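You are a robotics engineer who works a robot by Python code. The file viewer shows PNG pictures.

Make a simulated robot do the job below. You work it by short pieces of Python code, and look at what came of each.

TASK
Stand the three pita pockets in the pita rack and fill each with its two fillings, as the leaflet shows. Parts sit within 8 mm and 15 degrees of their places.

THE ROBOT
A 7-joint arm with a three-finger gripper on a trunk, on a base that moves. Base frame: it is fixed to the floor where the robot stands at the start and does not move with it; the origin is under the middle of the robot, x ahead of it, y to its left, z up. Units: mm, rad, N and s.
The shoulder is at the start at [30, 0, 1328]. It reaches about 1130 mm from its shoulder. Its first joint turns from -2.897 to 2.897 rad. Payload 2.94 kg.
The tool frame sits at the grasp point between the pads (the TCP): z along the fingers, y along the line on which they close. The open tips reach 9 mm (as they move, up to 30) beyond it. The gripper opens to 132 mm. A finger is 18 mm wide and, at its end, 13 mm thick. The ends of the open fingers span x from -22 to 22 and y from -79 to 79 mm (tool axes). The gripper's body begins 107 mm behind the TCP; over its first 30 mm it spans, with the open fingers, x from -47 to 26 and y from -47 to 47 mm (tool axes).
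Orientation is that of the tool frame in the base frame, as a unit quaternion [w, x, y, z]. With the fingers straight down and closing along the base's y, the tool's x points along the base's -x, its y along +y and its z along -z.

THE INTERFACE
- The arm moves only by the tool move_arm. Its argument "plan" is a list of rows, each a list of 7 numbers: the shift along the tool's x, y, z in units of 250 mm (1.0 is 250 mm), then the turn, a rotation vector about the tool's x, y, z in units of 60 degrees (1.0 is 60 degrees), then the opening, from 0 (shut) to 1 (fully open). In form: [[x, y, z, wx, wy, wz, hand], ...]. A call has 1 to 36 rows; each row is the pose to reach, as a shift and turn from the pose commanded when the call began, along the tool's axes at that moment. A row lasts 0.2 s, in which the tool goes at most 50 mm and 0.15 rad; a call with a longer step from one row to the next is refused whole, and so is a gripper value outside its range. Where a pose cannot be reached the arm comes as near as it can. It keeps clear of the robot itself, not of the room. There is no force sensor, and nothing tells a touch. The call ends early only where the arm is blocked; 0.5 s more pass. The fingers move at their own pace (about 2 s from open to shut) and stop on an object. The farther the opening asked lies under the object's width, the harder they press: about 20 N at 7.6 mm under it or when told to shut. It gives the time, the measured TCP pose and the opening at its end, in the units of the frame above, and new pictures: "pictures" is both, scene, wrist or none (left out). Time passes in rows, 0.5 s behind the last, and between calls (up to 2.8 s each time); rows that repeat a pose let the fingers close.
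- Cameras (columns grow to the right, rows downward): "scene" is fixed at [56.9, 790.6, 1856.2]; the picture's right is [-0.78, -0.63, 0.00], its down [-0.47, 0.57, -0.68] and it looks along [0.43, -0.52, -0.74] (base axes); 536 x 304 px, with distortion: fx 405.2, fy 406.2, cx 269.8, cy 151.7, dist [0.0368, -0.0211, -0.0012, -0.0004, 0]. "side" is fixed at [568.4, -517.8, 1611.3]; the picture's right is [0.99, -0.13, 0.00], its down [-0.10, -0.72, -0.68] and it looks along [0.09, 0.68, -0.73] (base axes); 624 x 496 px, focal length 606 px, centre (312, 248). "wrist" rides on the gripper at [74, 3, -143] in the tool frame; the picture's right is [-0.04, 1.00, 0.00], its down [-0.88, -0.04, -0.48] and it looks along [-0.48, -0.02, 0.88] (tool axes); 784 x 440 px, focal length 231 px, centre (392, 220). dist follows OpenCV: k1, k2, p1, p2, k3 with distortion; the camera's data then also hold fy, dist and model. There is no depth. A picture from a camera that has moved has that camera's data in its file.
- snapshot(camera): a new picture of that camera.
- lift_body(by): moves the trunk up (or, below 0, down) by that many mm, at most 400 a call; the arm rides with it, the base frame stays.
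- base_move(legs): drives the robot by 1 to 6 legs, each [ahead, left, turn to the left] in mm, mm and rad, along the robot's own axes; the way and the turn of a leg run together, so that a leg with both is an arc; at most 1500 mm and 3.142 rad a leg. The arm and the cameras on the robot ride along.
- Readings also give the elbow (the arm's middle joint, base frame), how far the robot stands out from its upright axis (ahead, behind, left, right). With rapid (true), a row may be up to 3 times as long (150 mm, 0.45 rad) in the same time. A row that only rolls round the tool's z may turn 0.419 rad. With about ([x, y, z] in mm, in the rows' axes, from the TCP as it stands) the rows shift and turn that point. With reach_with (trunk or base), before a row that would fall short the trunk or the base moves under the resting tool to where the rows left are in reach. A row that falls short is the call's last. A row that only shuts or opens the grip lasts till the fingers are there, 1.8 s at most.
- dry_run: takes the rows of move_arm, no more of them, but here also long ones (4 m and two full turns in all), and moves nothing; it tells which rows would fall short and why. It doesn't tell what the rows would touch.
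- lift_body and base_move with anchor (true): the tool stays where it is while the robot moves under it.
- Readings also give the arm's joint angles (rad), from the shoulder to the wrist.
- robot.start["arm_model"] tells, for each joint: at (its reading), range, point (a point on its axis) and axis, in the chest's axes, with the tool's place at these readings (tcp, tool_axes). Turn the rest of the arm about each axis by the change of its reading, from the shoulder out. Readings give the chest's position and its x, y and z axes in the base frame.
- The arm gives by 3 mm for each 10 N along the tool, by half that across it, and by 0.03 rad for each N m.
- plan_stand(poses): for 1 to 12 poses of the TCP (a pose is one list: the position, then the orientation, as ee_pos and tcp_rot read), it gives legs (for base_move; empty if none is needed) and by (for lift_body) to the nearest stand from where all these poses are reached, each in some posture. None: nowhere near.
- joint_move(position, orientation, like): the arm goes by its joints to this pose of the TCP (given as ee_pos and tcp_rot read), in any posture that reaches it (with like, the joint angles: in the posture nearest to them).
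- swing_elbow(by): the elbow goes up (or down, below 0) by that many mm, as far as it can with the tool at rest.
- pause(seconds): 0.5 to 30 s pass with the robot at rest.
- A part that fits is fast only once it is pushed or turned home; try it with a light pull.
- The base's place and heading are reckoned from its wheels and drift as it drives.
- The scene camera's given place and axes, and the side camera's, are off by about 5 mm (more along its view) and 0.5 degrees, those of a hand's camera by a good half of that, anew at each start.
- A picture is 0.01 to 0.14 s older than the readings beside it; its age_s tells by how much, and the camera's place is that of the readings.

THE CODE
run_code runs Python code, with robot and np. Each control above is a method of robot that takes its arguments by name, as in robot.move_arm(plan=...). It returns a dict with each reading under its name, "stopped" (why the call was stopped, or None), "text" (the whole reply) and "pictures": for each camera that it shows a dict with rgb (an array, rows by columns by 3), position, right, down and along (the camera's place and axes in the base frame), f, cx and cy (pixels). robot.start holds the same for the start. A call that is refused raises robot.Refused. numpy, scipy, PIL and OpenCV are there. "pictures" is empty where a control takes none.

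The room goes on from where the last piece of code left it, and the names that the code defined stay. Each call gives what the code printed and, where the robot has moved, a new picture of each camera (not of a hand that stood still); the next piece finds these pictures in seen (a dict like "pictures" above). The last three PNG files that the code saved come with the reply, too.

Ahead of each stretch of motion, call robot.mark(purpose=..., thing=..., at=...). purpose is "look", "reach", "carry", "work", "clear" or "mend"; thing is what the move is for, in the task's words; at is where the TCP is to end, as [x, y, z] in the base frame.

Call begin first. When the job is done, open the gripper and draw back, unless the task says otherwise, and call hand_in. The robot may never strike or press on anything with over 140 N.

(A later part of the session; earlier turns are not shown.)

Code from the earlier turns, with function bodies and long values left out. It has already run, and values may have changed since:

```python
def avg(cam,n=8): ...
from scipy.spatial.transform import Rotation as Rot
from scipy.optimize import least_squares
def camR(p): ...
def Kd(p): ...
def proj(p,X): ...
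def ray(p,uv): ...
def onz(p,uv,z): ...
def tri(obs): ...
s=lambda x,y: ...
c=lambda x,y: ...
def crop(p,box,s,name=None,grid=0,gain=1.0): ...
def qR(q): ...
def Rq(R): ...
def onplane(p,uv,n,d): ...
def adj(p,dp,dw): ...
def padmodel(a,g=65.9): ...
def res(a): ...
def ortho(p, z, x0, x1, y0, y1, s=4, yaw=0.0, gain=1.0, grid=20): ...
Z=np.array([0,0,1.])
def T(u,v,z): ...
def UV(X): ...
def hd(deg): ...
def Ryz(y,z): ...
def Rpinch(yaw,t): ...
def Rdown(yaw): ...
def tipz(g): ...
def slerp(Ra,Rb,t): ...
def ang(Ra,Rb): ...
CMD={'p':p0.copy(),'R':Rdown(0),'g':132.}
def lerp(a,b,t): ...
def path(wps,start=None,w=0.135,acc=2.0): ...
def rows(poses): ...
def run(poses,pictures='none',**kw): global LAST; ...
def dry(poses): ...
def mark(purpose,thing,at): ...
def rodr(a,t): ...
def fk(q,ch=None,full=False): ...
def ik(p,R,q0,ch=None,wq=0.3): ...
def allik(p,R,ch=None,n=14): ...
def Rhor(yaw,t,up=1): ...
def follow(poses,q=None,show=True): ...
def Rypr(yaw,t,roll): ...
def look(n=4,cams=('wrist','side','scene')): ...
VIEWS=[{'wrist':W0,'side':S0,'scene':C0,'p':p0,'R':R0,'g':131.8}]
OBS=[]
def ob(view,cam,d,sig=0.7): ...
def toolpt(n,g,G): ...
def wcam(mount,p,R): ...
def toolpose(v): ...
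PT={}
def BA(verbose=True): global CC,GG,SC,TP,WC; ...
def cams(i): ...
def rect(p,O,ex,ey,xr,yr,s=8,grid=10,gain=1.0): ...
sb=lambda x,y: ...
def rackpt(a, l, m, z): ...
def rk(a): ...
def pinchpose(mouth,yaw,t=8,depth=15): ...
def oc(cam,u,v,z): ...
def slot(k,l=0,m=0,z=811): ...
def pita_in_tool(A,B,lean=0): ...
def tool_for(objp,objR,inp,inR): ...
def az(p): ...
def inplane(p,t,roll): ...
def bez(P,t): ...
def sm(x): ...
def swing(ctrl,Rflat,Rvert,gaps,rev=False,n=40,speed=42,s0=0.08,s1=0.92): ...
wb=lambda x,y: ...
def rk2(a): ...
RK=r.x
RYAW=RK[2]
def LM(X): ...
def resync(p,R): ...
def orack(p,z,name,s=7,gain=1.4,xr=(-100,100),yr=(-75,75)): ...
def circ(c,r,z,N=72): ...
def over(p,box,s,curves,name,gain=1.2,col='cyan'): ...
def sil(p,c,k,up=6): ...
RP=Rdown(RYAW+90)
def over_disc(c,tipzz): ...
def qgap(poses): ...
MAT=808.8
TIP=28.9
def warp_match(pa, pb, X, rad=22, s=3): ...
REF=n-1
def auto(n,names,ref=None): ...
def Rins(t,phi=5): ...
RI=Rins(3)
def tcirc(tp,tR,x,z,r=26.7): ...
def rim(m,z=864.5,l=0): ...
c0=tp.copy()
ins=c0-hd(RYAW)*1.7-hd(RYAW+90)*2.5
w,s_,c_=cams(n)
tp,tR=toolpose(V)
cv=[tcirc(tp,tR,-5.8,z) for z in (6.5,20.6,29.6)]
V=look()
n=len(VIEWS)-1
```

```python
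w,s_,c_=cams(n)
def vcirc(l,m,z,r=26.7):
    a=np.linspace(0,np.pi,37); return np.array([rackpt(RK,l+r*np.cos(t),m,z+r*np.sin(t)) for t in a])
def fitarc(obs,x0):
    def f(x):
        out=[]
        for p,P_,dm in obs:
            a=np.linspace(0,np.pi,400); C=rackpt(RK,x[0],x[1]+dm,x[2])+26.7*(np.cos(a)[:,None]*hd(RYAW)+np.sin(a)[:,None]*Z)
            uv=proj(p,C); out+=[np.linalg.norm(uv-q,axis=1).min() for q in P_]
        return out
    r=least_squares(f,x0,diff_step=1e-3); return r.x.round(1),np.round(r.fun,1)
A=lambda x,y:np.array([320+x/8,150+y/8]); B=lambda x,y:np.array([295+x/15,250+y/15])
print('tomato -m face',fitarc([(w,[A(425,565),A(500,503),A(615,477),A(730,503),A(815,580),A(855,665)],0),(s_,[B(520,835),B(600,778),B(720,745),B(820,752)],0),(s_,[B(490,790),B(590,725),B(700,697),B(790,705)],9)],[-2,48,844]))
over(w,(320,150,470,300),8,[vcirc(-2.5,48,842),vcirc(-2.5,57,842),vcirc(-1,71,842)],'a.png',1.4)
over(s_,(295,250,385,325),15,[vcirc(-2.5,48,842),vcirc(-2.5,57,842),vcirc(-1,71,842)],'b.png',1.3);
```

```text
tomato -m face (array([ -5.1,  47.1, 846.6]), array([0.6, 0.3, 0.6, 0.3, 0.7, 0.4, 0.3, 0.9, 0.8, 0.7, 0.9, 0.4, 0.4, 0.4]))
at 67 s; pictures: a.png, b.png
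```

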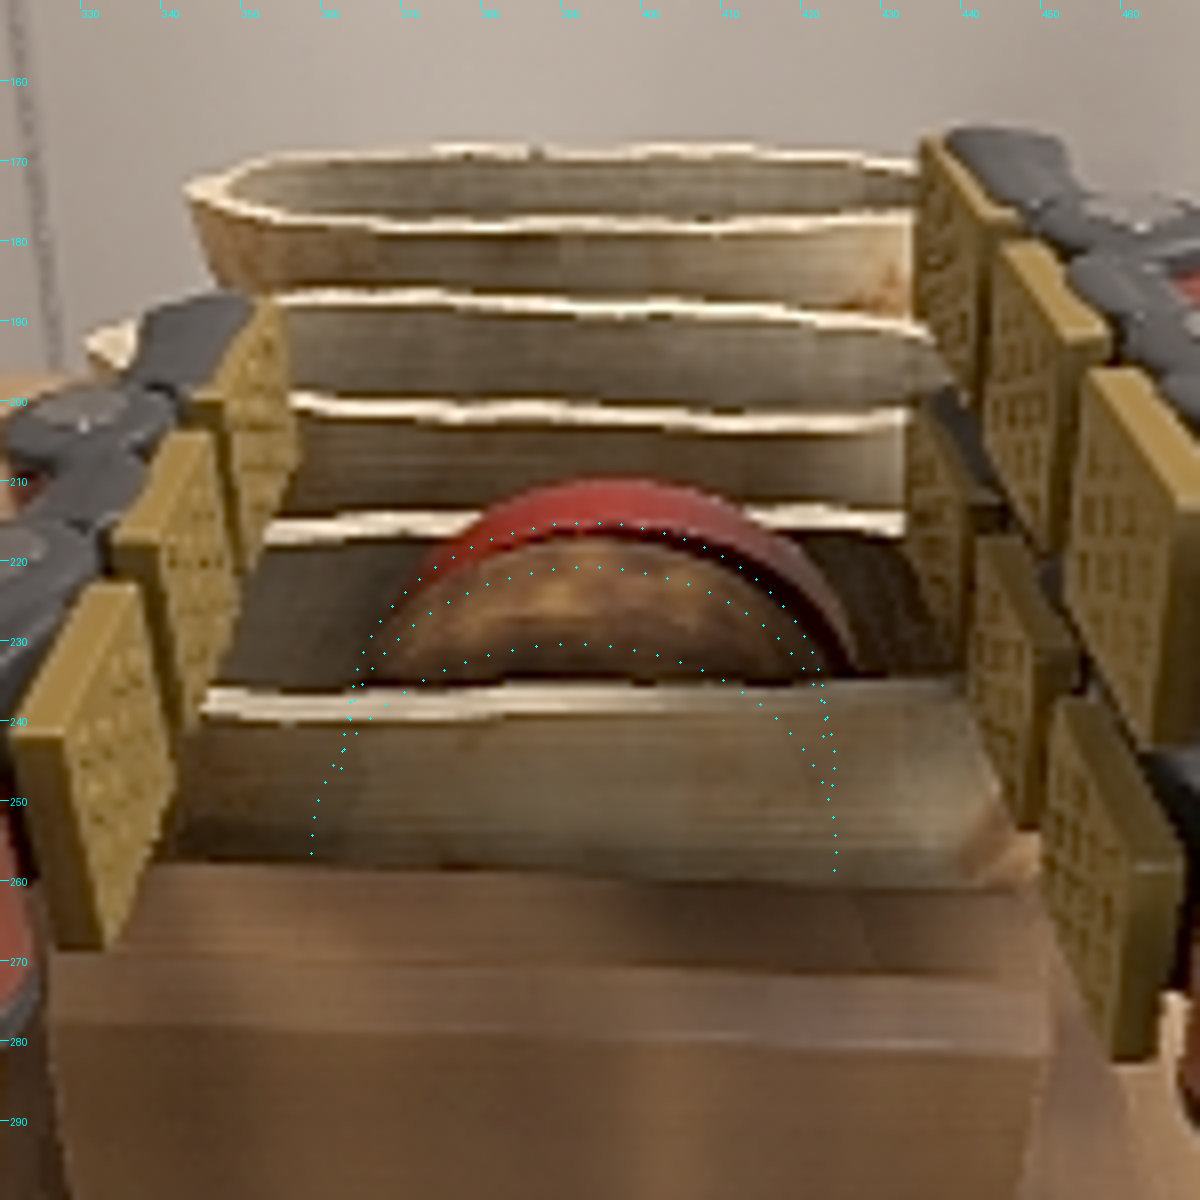

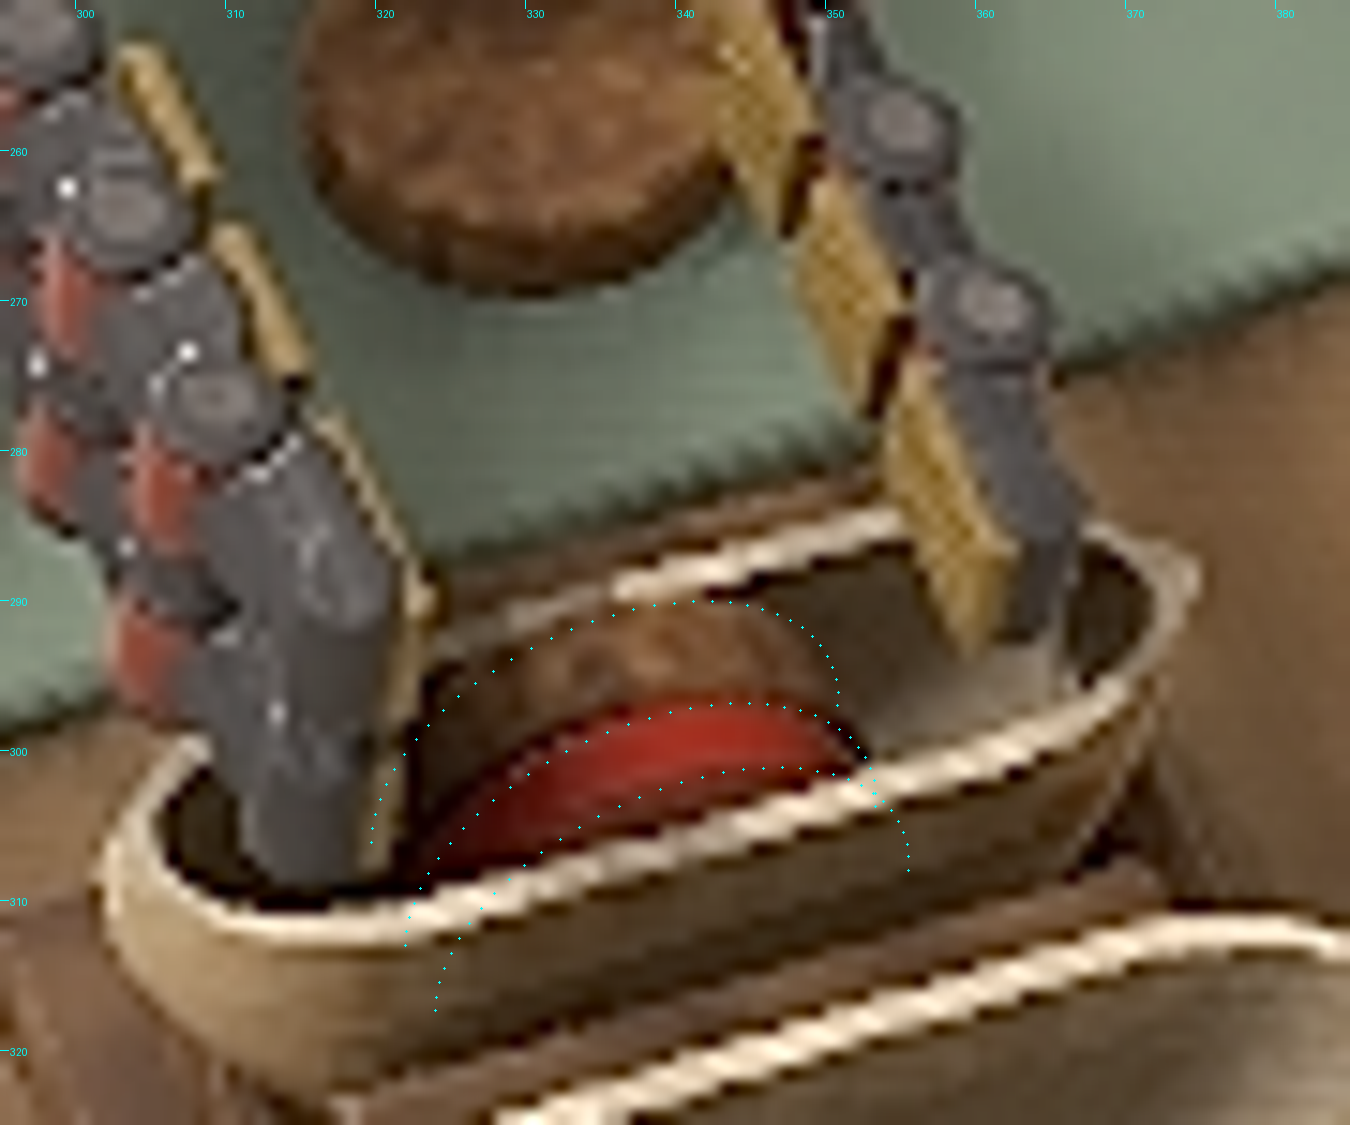

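```python
O=PT['lBL']; ex=PT['lBR']-O; ex/=np.linalg.norm(ex); ey=PT['lTL']-O; ey-=ex*(ey@ex); ey/=np.linalg.norm(ey)
print(len(VIEWS),REF)
rect(cams(REF+1)[0],O,ex,ey,(105,265),(0,135),9,1000,1.5).save('a.png')
rect(cams(n-2)[0],O,ex,ey,(255,420),(0,125),9,1000,1.3).save('b.png')
```

```text
18 11
at 67 s; pictures: a.png, b.png
```

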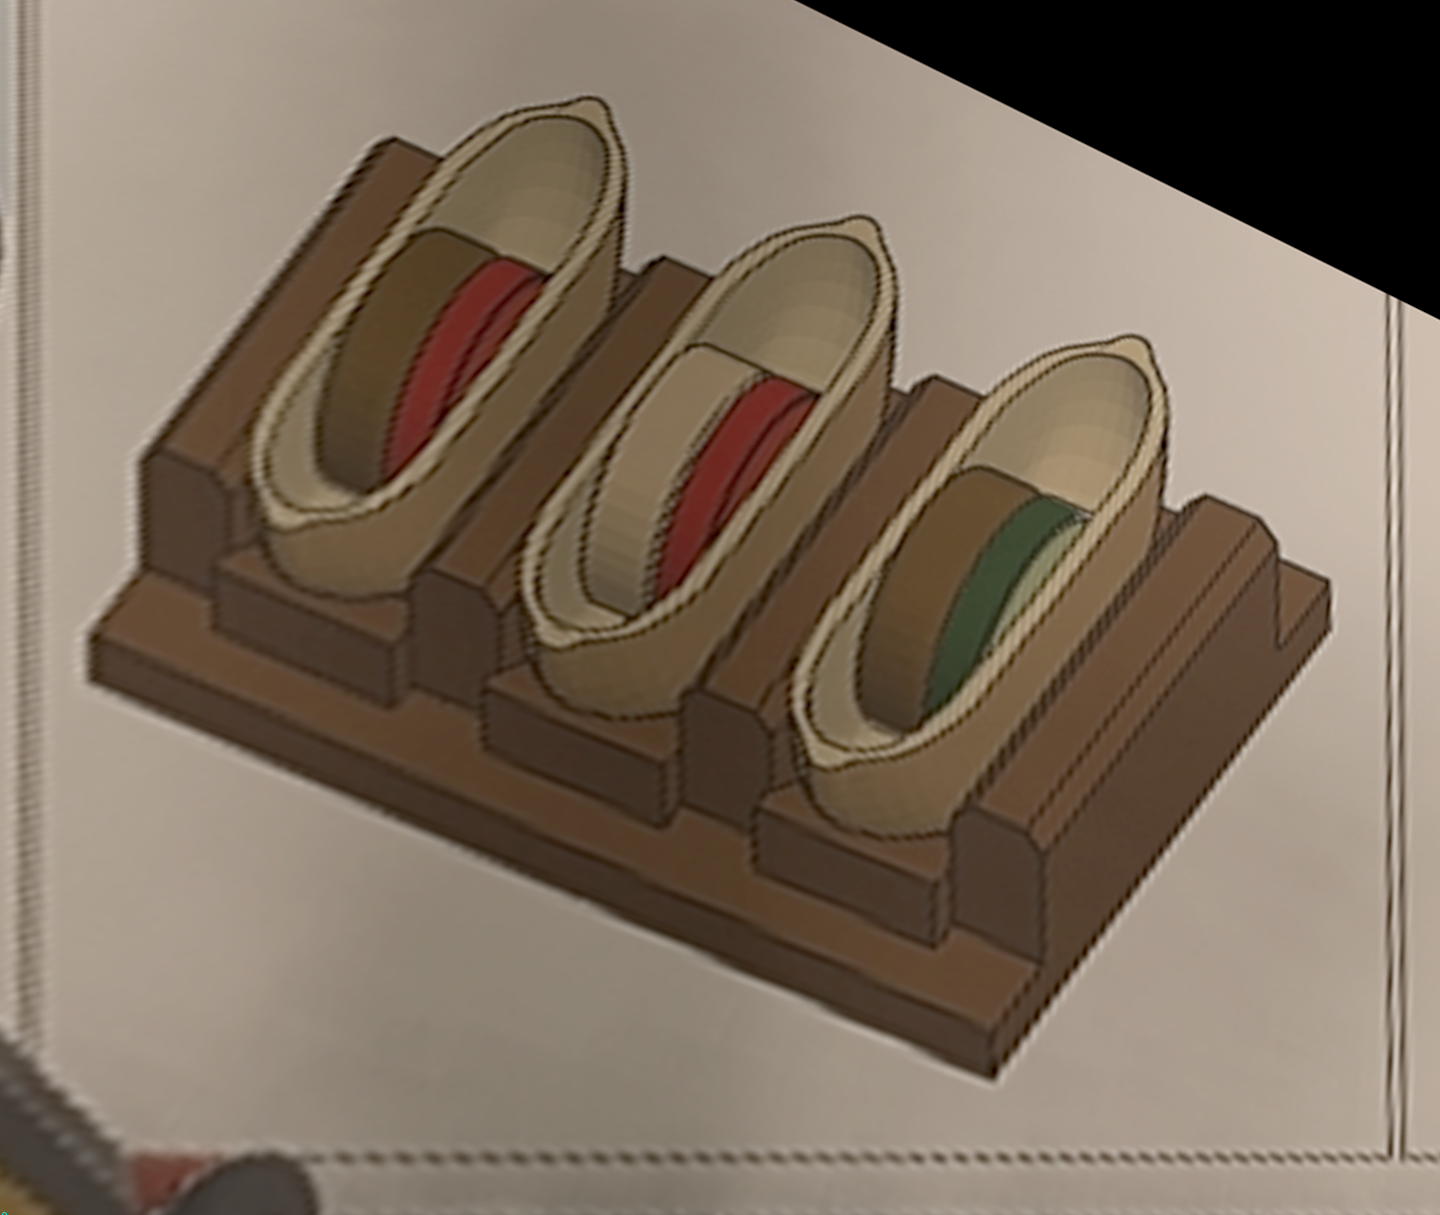

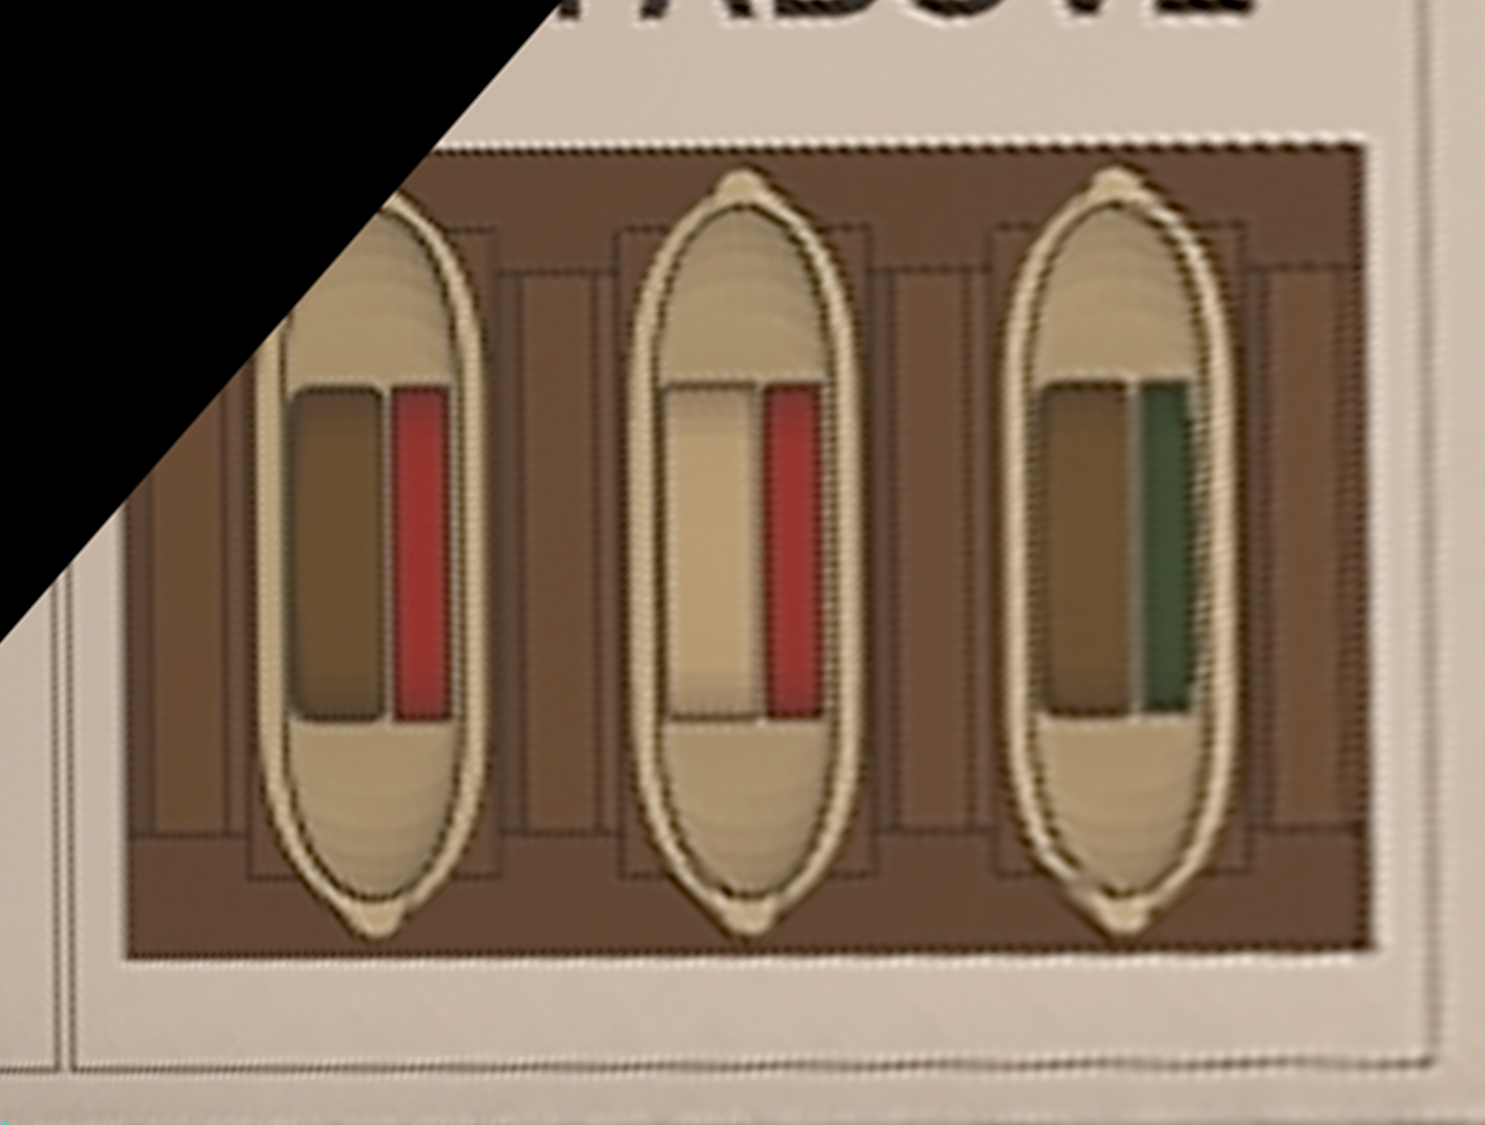

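```python
CMD['p']=CMD['p']+np.array([-1.0,-0.7,-0.5]); c0=CMD['p'].copy()
h=over_disc(PT['cheese'],836)
ps=qgap(path([(c0+Z*24+hd(RYAW+90)*8,RI,62,20,15),((c0+h)/2*[1,1,0]+Z*915,slerp(RI,RP,0.5),67,40,70),(h+Z*18,slerp(RI,RP,0.96),67,35,15),(h,RP,67,15)],w=0.14))
follow(ps,show=True); d=dry(ps)
if 'every row' in d['text']:
    mark('reach','cheese for the middle pita',h)
    run(ps); V=look(); n=len(VIEWS)-1
    auto(n,['cheese','cuc'],ref=REF)
    w,s_,c_=cams(n)
    over(w,(320,130,470,260),8,[circ(PT['cheese'],26.7,z) for z in (823.5,MAT)],'a.png')
    crop(V['side'],(290,265,400,350),12,'b.png',10,1.2)
    crop(V['scene'],(235,105,305,175),14,'c.png',10,1.2)
```

```text
tip [ 673. -147.  892.] wrist [622. 338. 908.] [-0.51  1.44  0.49  0.65 -1.3   1.68 -0.64] 0.0
tip [ 673. -141.  906.] wrist [621. 343. 924.] [-0.52  1.39  0.5   0.68 -1.28  1.68 -0.63] 0.0
tip [ 668. -124.  908.] wrist [614. 353. 964.] [-0.54  1.26  0.55  0.76 -1.2   1.58 -0.62] 0.0
tip [ 663. -108.  904.] wrist [608. 358. 999.] [-0.55  1.16  0.59  0.83 -1.12  1.47 -0.61] 0.0
tip [658. -92. 901.] wrist [ 603.  358. 1032.] [-0.55  1.07  0.62  0.89 -1.04  1.36 -0.61] 0.0
tip [653. -75. 897.] wrist [ 598.  354. 1062.] [-0.55  0.98  0.64  0.95 -0.97  1.25 -0.63] 0.0
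tip [648. -57. 893.] wrist [ 594.  347. 1089.] [-0.55  0.9   0.67  1.01 -0.89  1.14 -0.65] 0.0
tip [643. -38. 888.] wrist [ 590.  336. 1111.] [-0.54  0.84  0.68  1.06 -0.81  1.03 -0.69] 0.0
tip [638. -18. 882.] wrist [ 586.  323. 1129.] [-0.52  0.78  0.7   1.11 -0.72  0.92 -0.74] 0.0
tip [633.   3. 875.] wrist [ 582.  308. 1142.] [-0.5   0.73  0.71  1.15 -0.62  0.8  -0.81] 0.0
tip [628.  24. 868.] wrist [ 578.  292. 1149.] [-0.48  0.69  0.72  1.2  -0.5   0.69 -0.91] 0.0
tip [623.  45. 861.] wrist [ 575.  274. 1152.] [-0.46  0.67  0.72  1.24 -0.34  0.59 -1.05] 0.0
tip [618.  65. 851.] wrist [ 572.  253. 1147.] [-0.43  0.66  0.73  1.27 -0.12  0.5  -1.26] 0.0
tip [618.  68. 840.] wrist [ 573.  242. 1136.] [-0.41  0.67  0.74  1.26 -0.03  0.47 -1.36] 0.0
tip [618.  68. 836.] wrist [ 574.  239. 1133.] [-0.41  0.68  0.74  1.26 -0.    0.46 -1.38] 0.0
every row is in reach
15 rows t 70.6 uvz [616.7  69.  864. ] err [-1.2  0.5 -0.9] [-0.007 -0.002 -0.003] gap 66.5 q [-0.415, 0.674, 0.724, 1.29, -0.01, 0.449, -1.365] stop None
cheese [0.1 0.6 0. ] 0.48
cuc [ 0.9 -2.7  0. ] 0.14
at 71 s; pictures: scene, wrist, side, a.png, b.png, c.png
```

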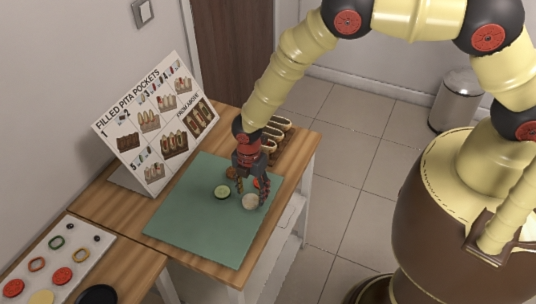

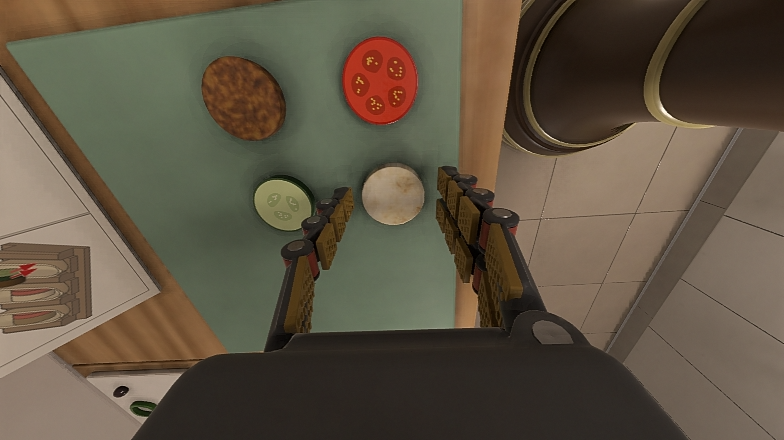

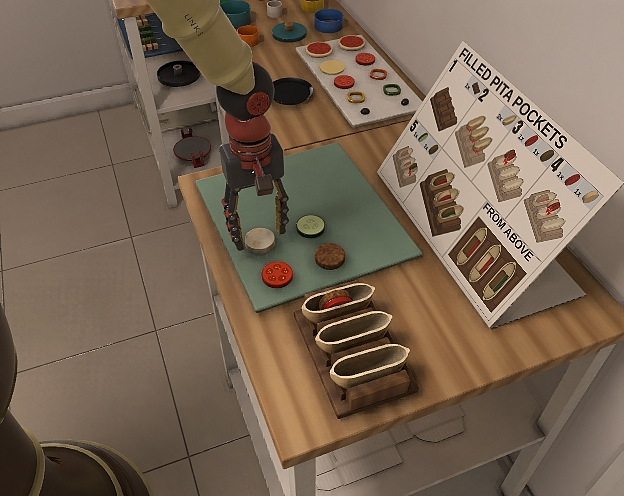

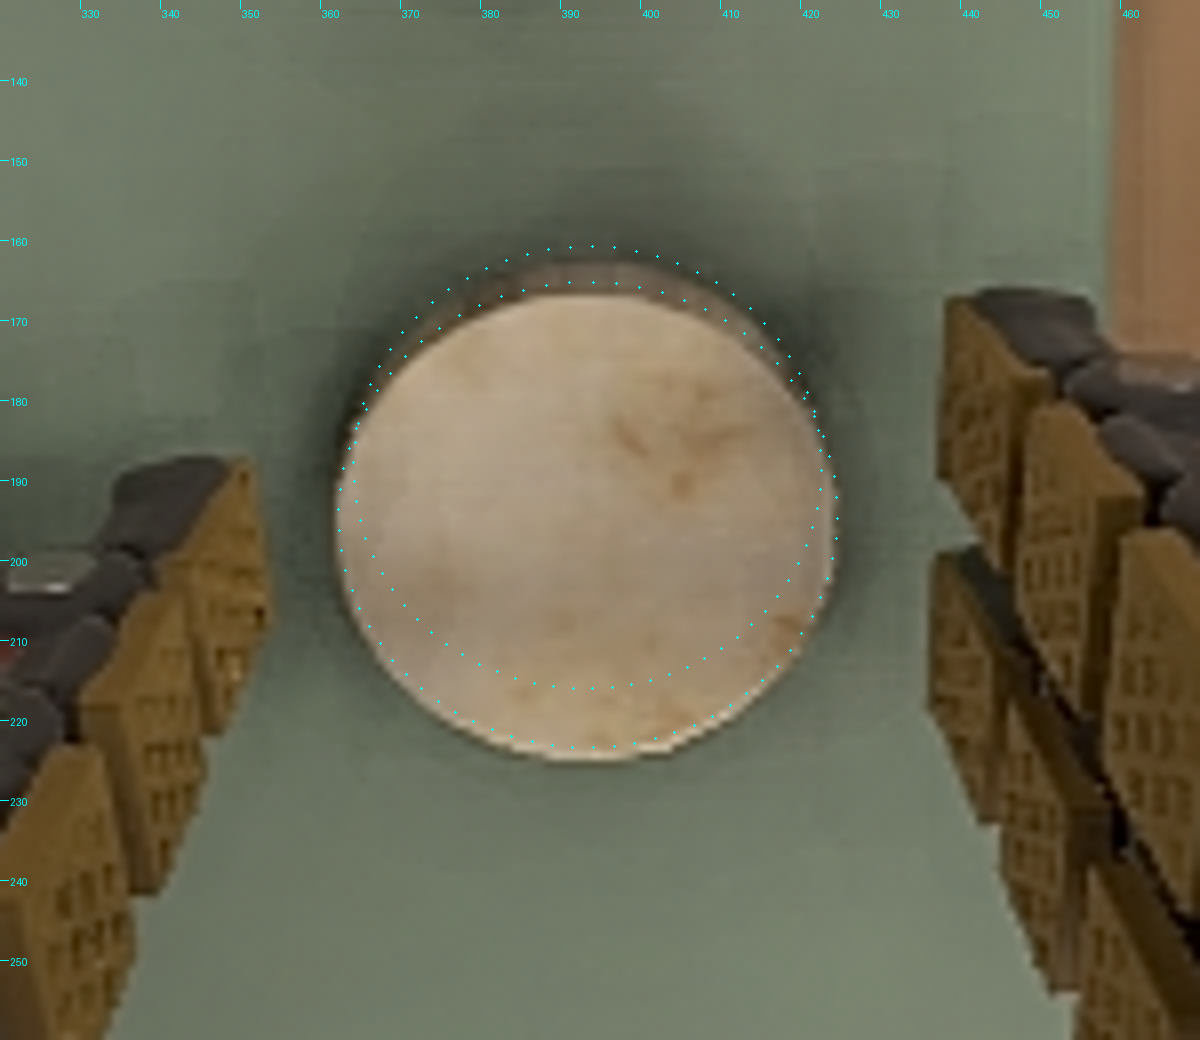

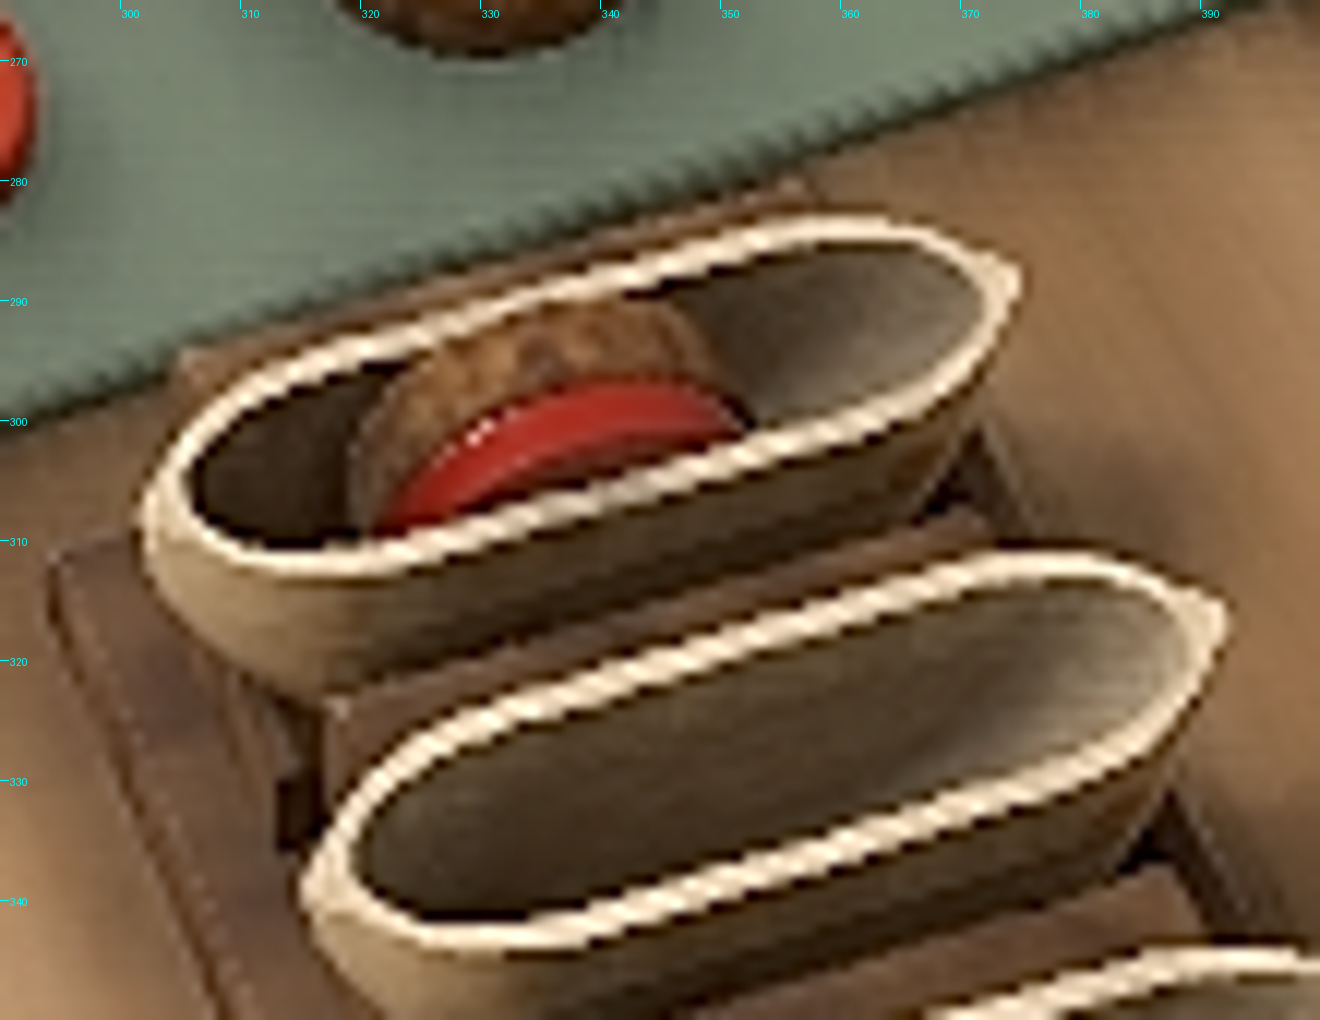

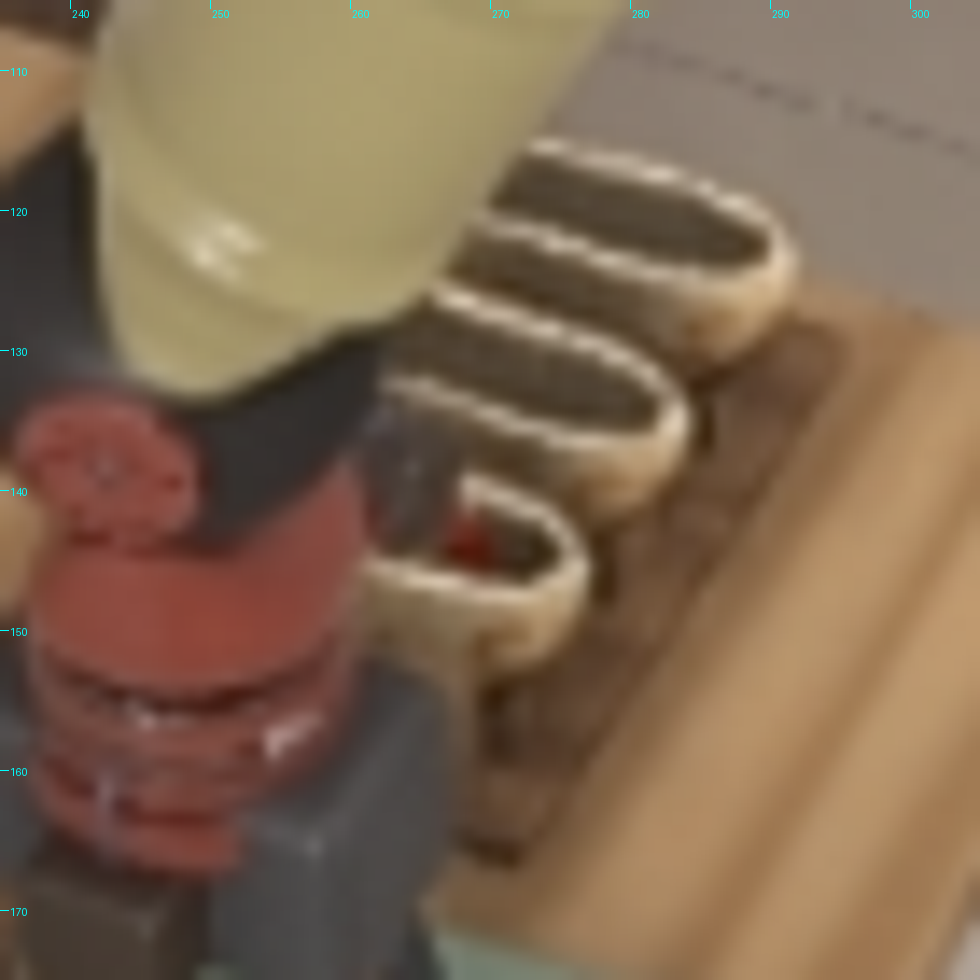

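```python
OBS.append((n,'wrist','cheese',proj(w,PT['cheese'])[0]+[0,1.55],0.4))
auto(n,['tom1','fal1'],ref=REF)
BA(False); tp,tR=TP[n]; print(UV(tp),tp-CMD['p'],Rot.from_matrix(tR@CMD['R'].T).as_rotvec(),tR.T@(PT['cheese']-tp),UV(PT['cheese']),UV(PT['tom1']))
CMD['p']=tp.copy(); MAT=809.2
gA=over_disc(PT['cheese'],MAT+3)
mark('reach','cheese for the middle pita',gA)
r=run(path([(gA,RP,62,12)],start=(CMD['p'],RP,62))+[(gA,RP,56),(gA,RP,51),(gA,RP,46.5)])
GAP1=r['finger_gap']
d=PT['tom1']-PT['cheese']; d[2]=0; st=gA+d+Z*9.5
if 52<GAP1<55:
    mark('carry','cheese onto the tomato slice',st)
    run(path([(gA+Z*22,RP,46.5,14,10),(gA+d+Z*22,RP,46.5,28,10),(st,RP,46.5,9)]))
V=look(); n=len(VIEWS)-1
auto(n,['fal1','cuc'],ref=REF)
BA(False); tp,tR=TP[n]; print(UV(tp),tp-CMD['p'],Rot.from_matrix(tR@CMD['R'].T).as_rotvec(),toolpose(V)[0]-CMD['p'],tR.T@(PT['tom1']-tp))
w,s_,c_=cams(n)
over(w,(330,140,460,270),8,[circ(PT['tom1'],26.7,z) for z in (MAT,817.8,832)],'a.png',1.2)
over(s_,(235,220,325,300),11,[],'b.png',1.3);
```

```text
tom1 [0.5 0.6 0. ] 0.95
fal1 [2.7 0.4 0. ] 0.79
[616.1142931   68.60810398 862.51755195] [-1.66054783 -0.03427065 -2.38244805] [-0.00602393 -0.00010568 -0.00176259] [-6.08409355 -1.47616073 38.89331135] [617.92266717  74.35670283 823.58725132] [617.91224173 -10.56231148 817.89796626]
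7 rows t 73.8 uvz [617.6  67.7 839.7] err [ 0.3 -0.6 -1.4] [-0.001 -0.004 -0.003] gap 53.6 q [-0.414, 0.721, 0.728, 1.258, -0.007, 0.426, -1.368] stop None
8 rows t 75.9 uvz [616.9 -16.4 852.4] err [-0.7 -0.   1.8] [-0.001 -0.002 -0.003] gap 53.6 q [-0.271, 0.689, 0.731, 1.286, -0.003, 0.426, -1.517] stop None
fal1 [1.3 0.9 0. ] 0.78
cuc [-5.  5.  0.] 0.18
[616.05565919 -15.53072384 852.19641545] [-1.7020531   0.5644333   1.59641545] [-0.00214001 -0.00148368 -0.00188015] [-1.08444479  0.81108648  2.0375207 ] [-5.17598284 -1.6443753  34.26270588]
at 76 s; pictures: scene, wrist, side, a.png, b.png
```

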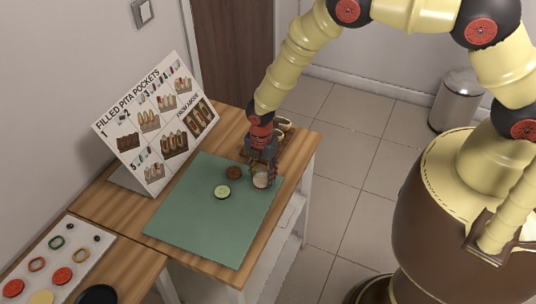

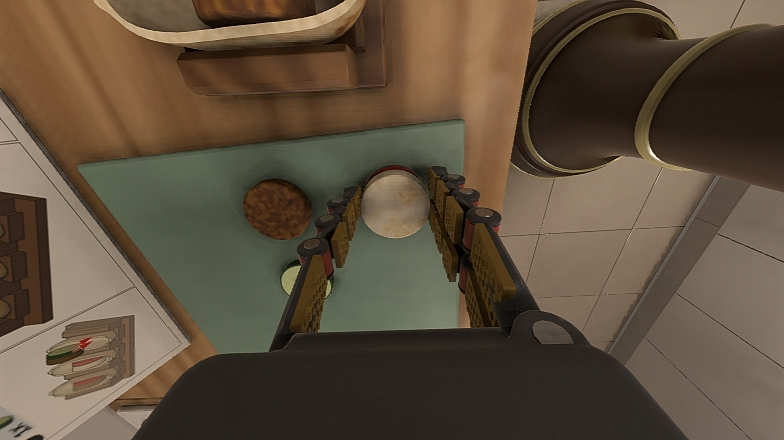

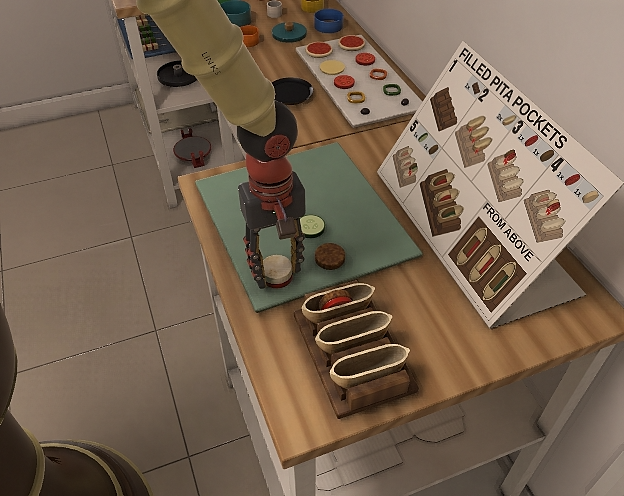

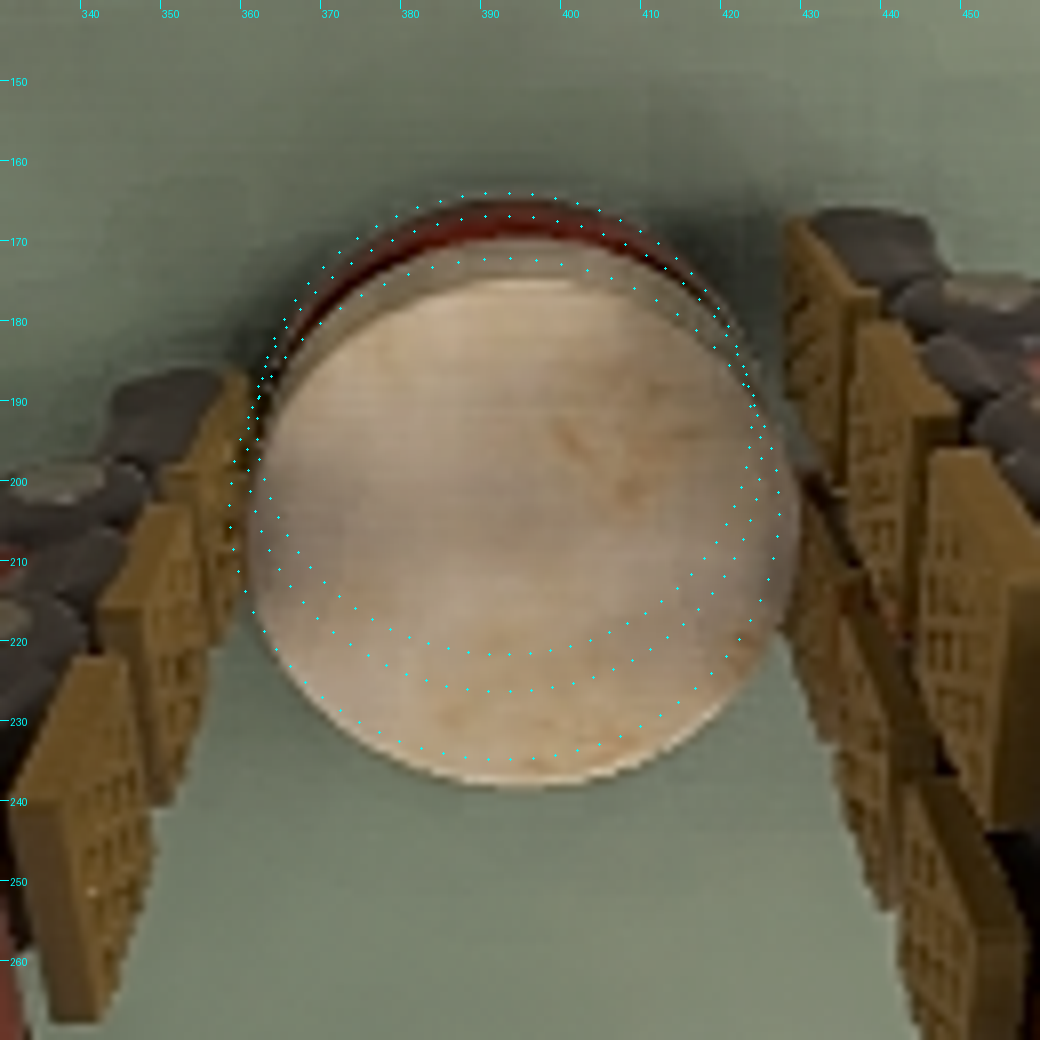

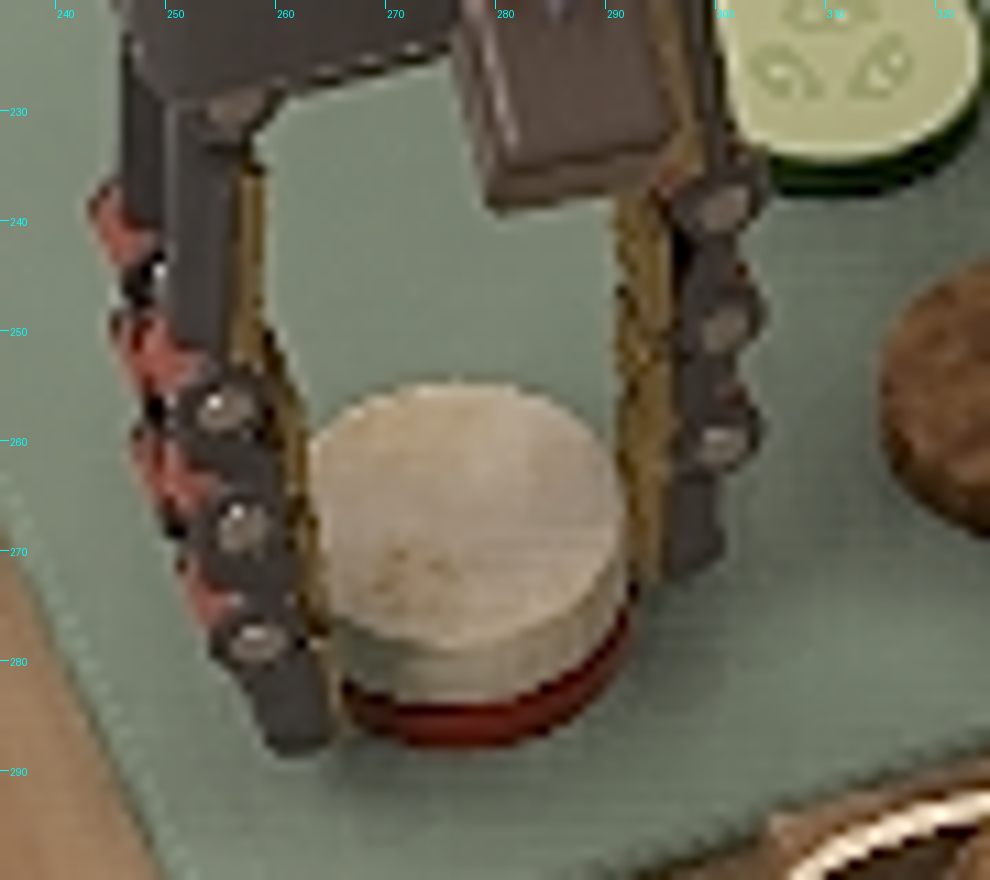

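```python
CMD['p']=tp.copy(); c0=tp+hd(RYAW)*1.0-Z*2.2
gB=c0.copy(); gB[2]=MAT+0.8+TIP
mark('reach','cheese and tomato together',gB)
r=run([(c0,RP,46.5),(c0,RP,61)]+path([(gB,RP,61,7)],start=(c0,RP,61))+[(gB,RP,55.5),(gB,RP,50.5),(gB,RP,45)])
lift=gB+Z*22
mark('carry','cheese and tomato',lift)
run(path([(lift,RP,45,14)]))
V=look(); n=len(VIEWS)-1
w,s_,c_=cams(n); tp,tR=toolpose(V)
over(w,(330,140,460,270),8,[tcirc(tp,tR,-5.8,z) for z in (6.5,20.6,29.6)],'a.png',1.2)
over(s_,(235,215,325,295),11,[tcirc(tp,tR,-5.8,z) for z in (6.5,20.6,29.6)],'b.png',1.3)
orack(s_,864.5,'c.png',gain=1.0)
```

```text
9 rows t 79.4 uvz [619.2 -17.4 839.8] err [ 2.6 -1.1  0.9] [-0.001 -0.002  0.   ] gap 52.9 q [-0.269, 0.721, 0.73, 1.264, -0.002, 0.419, -1.522] stop None
4 rows t 80.5 uvz [619.  -16.2 862.4] err [ 2.1 -0.   1.5] [-0.001 -0.002  0.   ] gap 52.9 q [-0.271, 0.677, 0.724, 1.292, -0.003, 0.442, -1.518] stop None
at 80 s; pictures: scene, wrist, side, a.png, b.png, c.png
```

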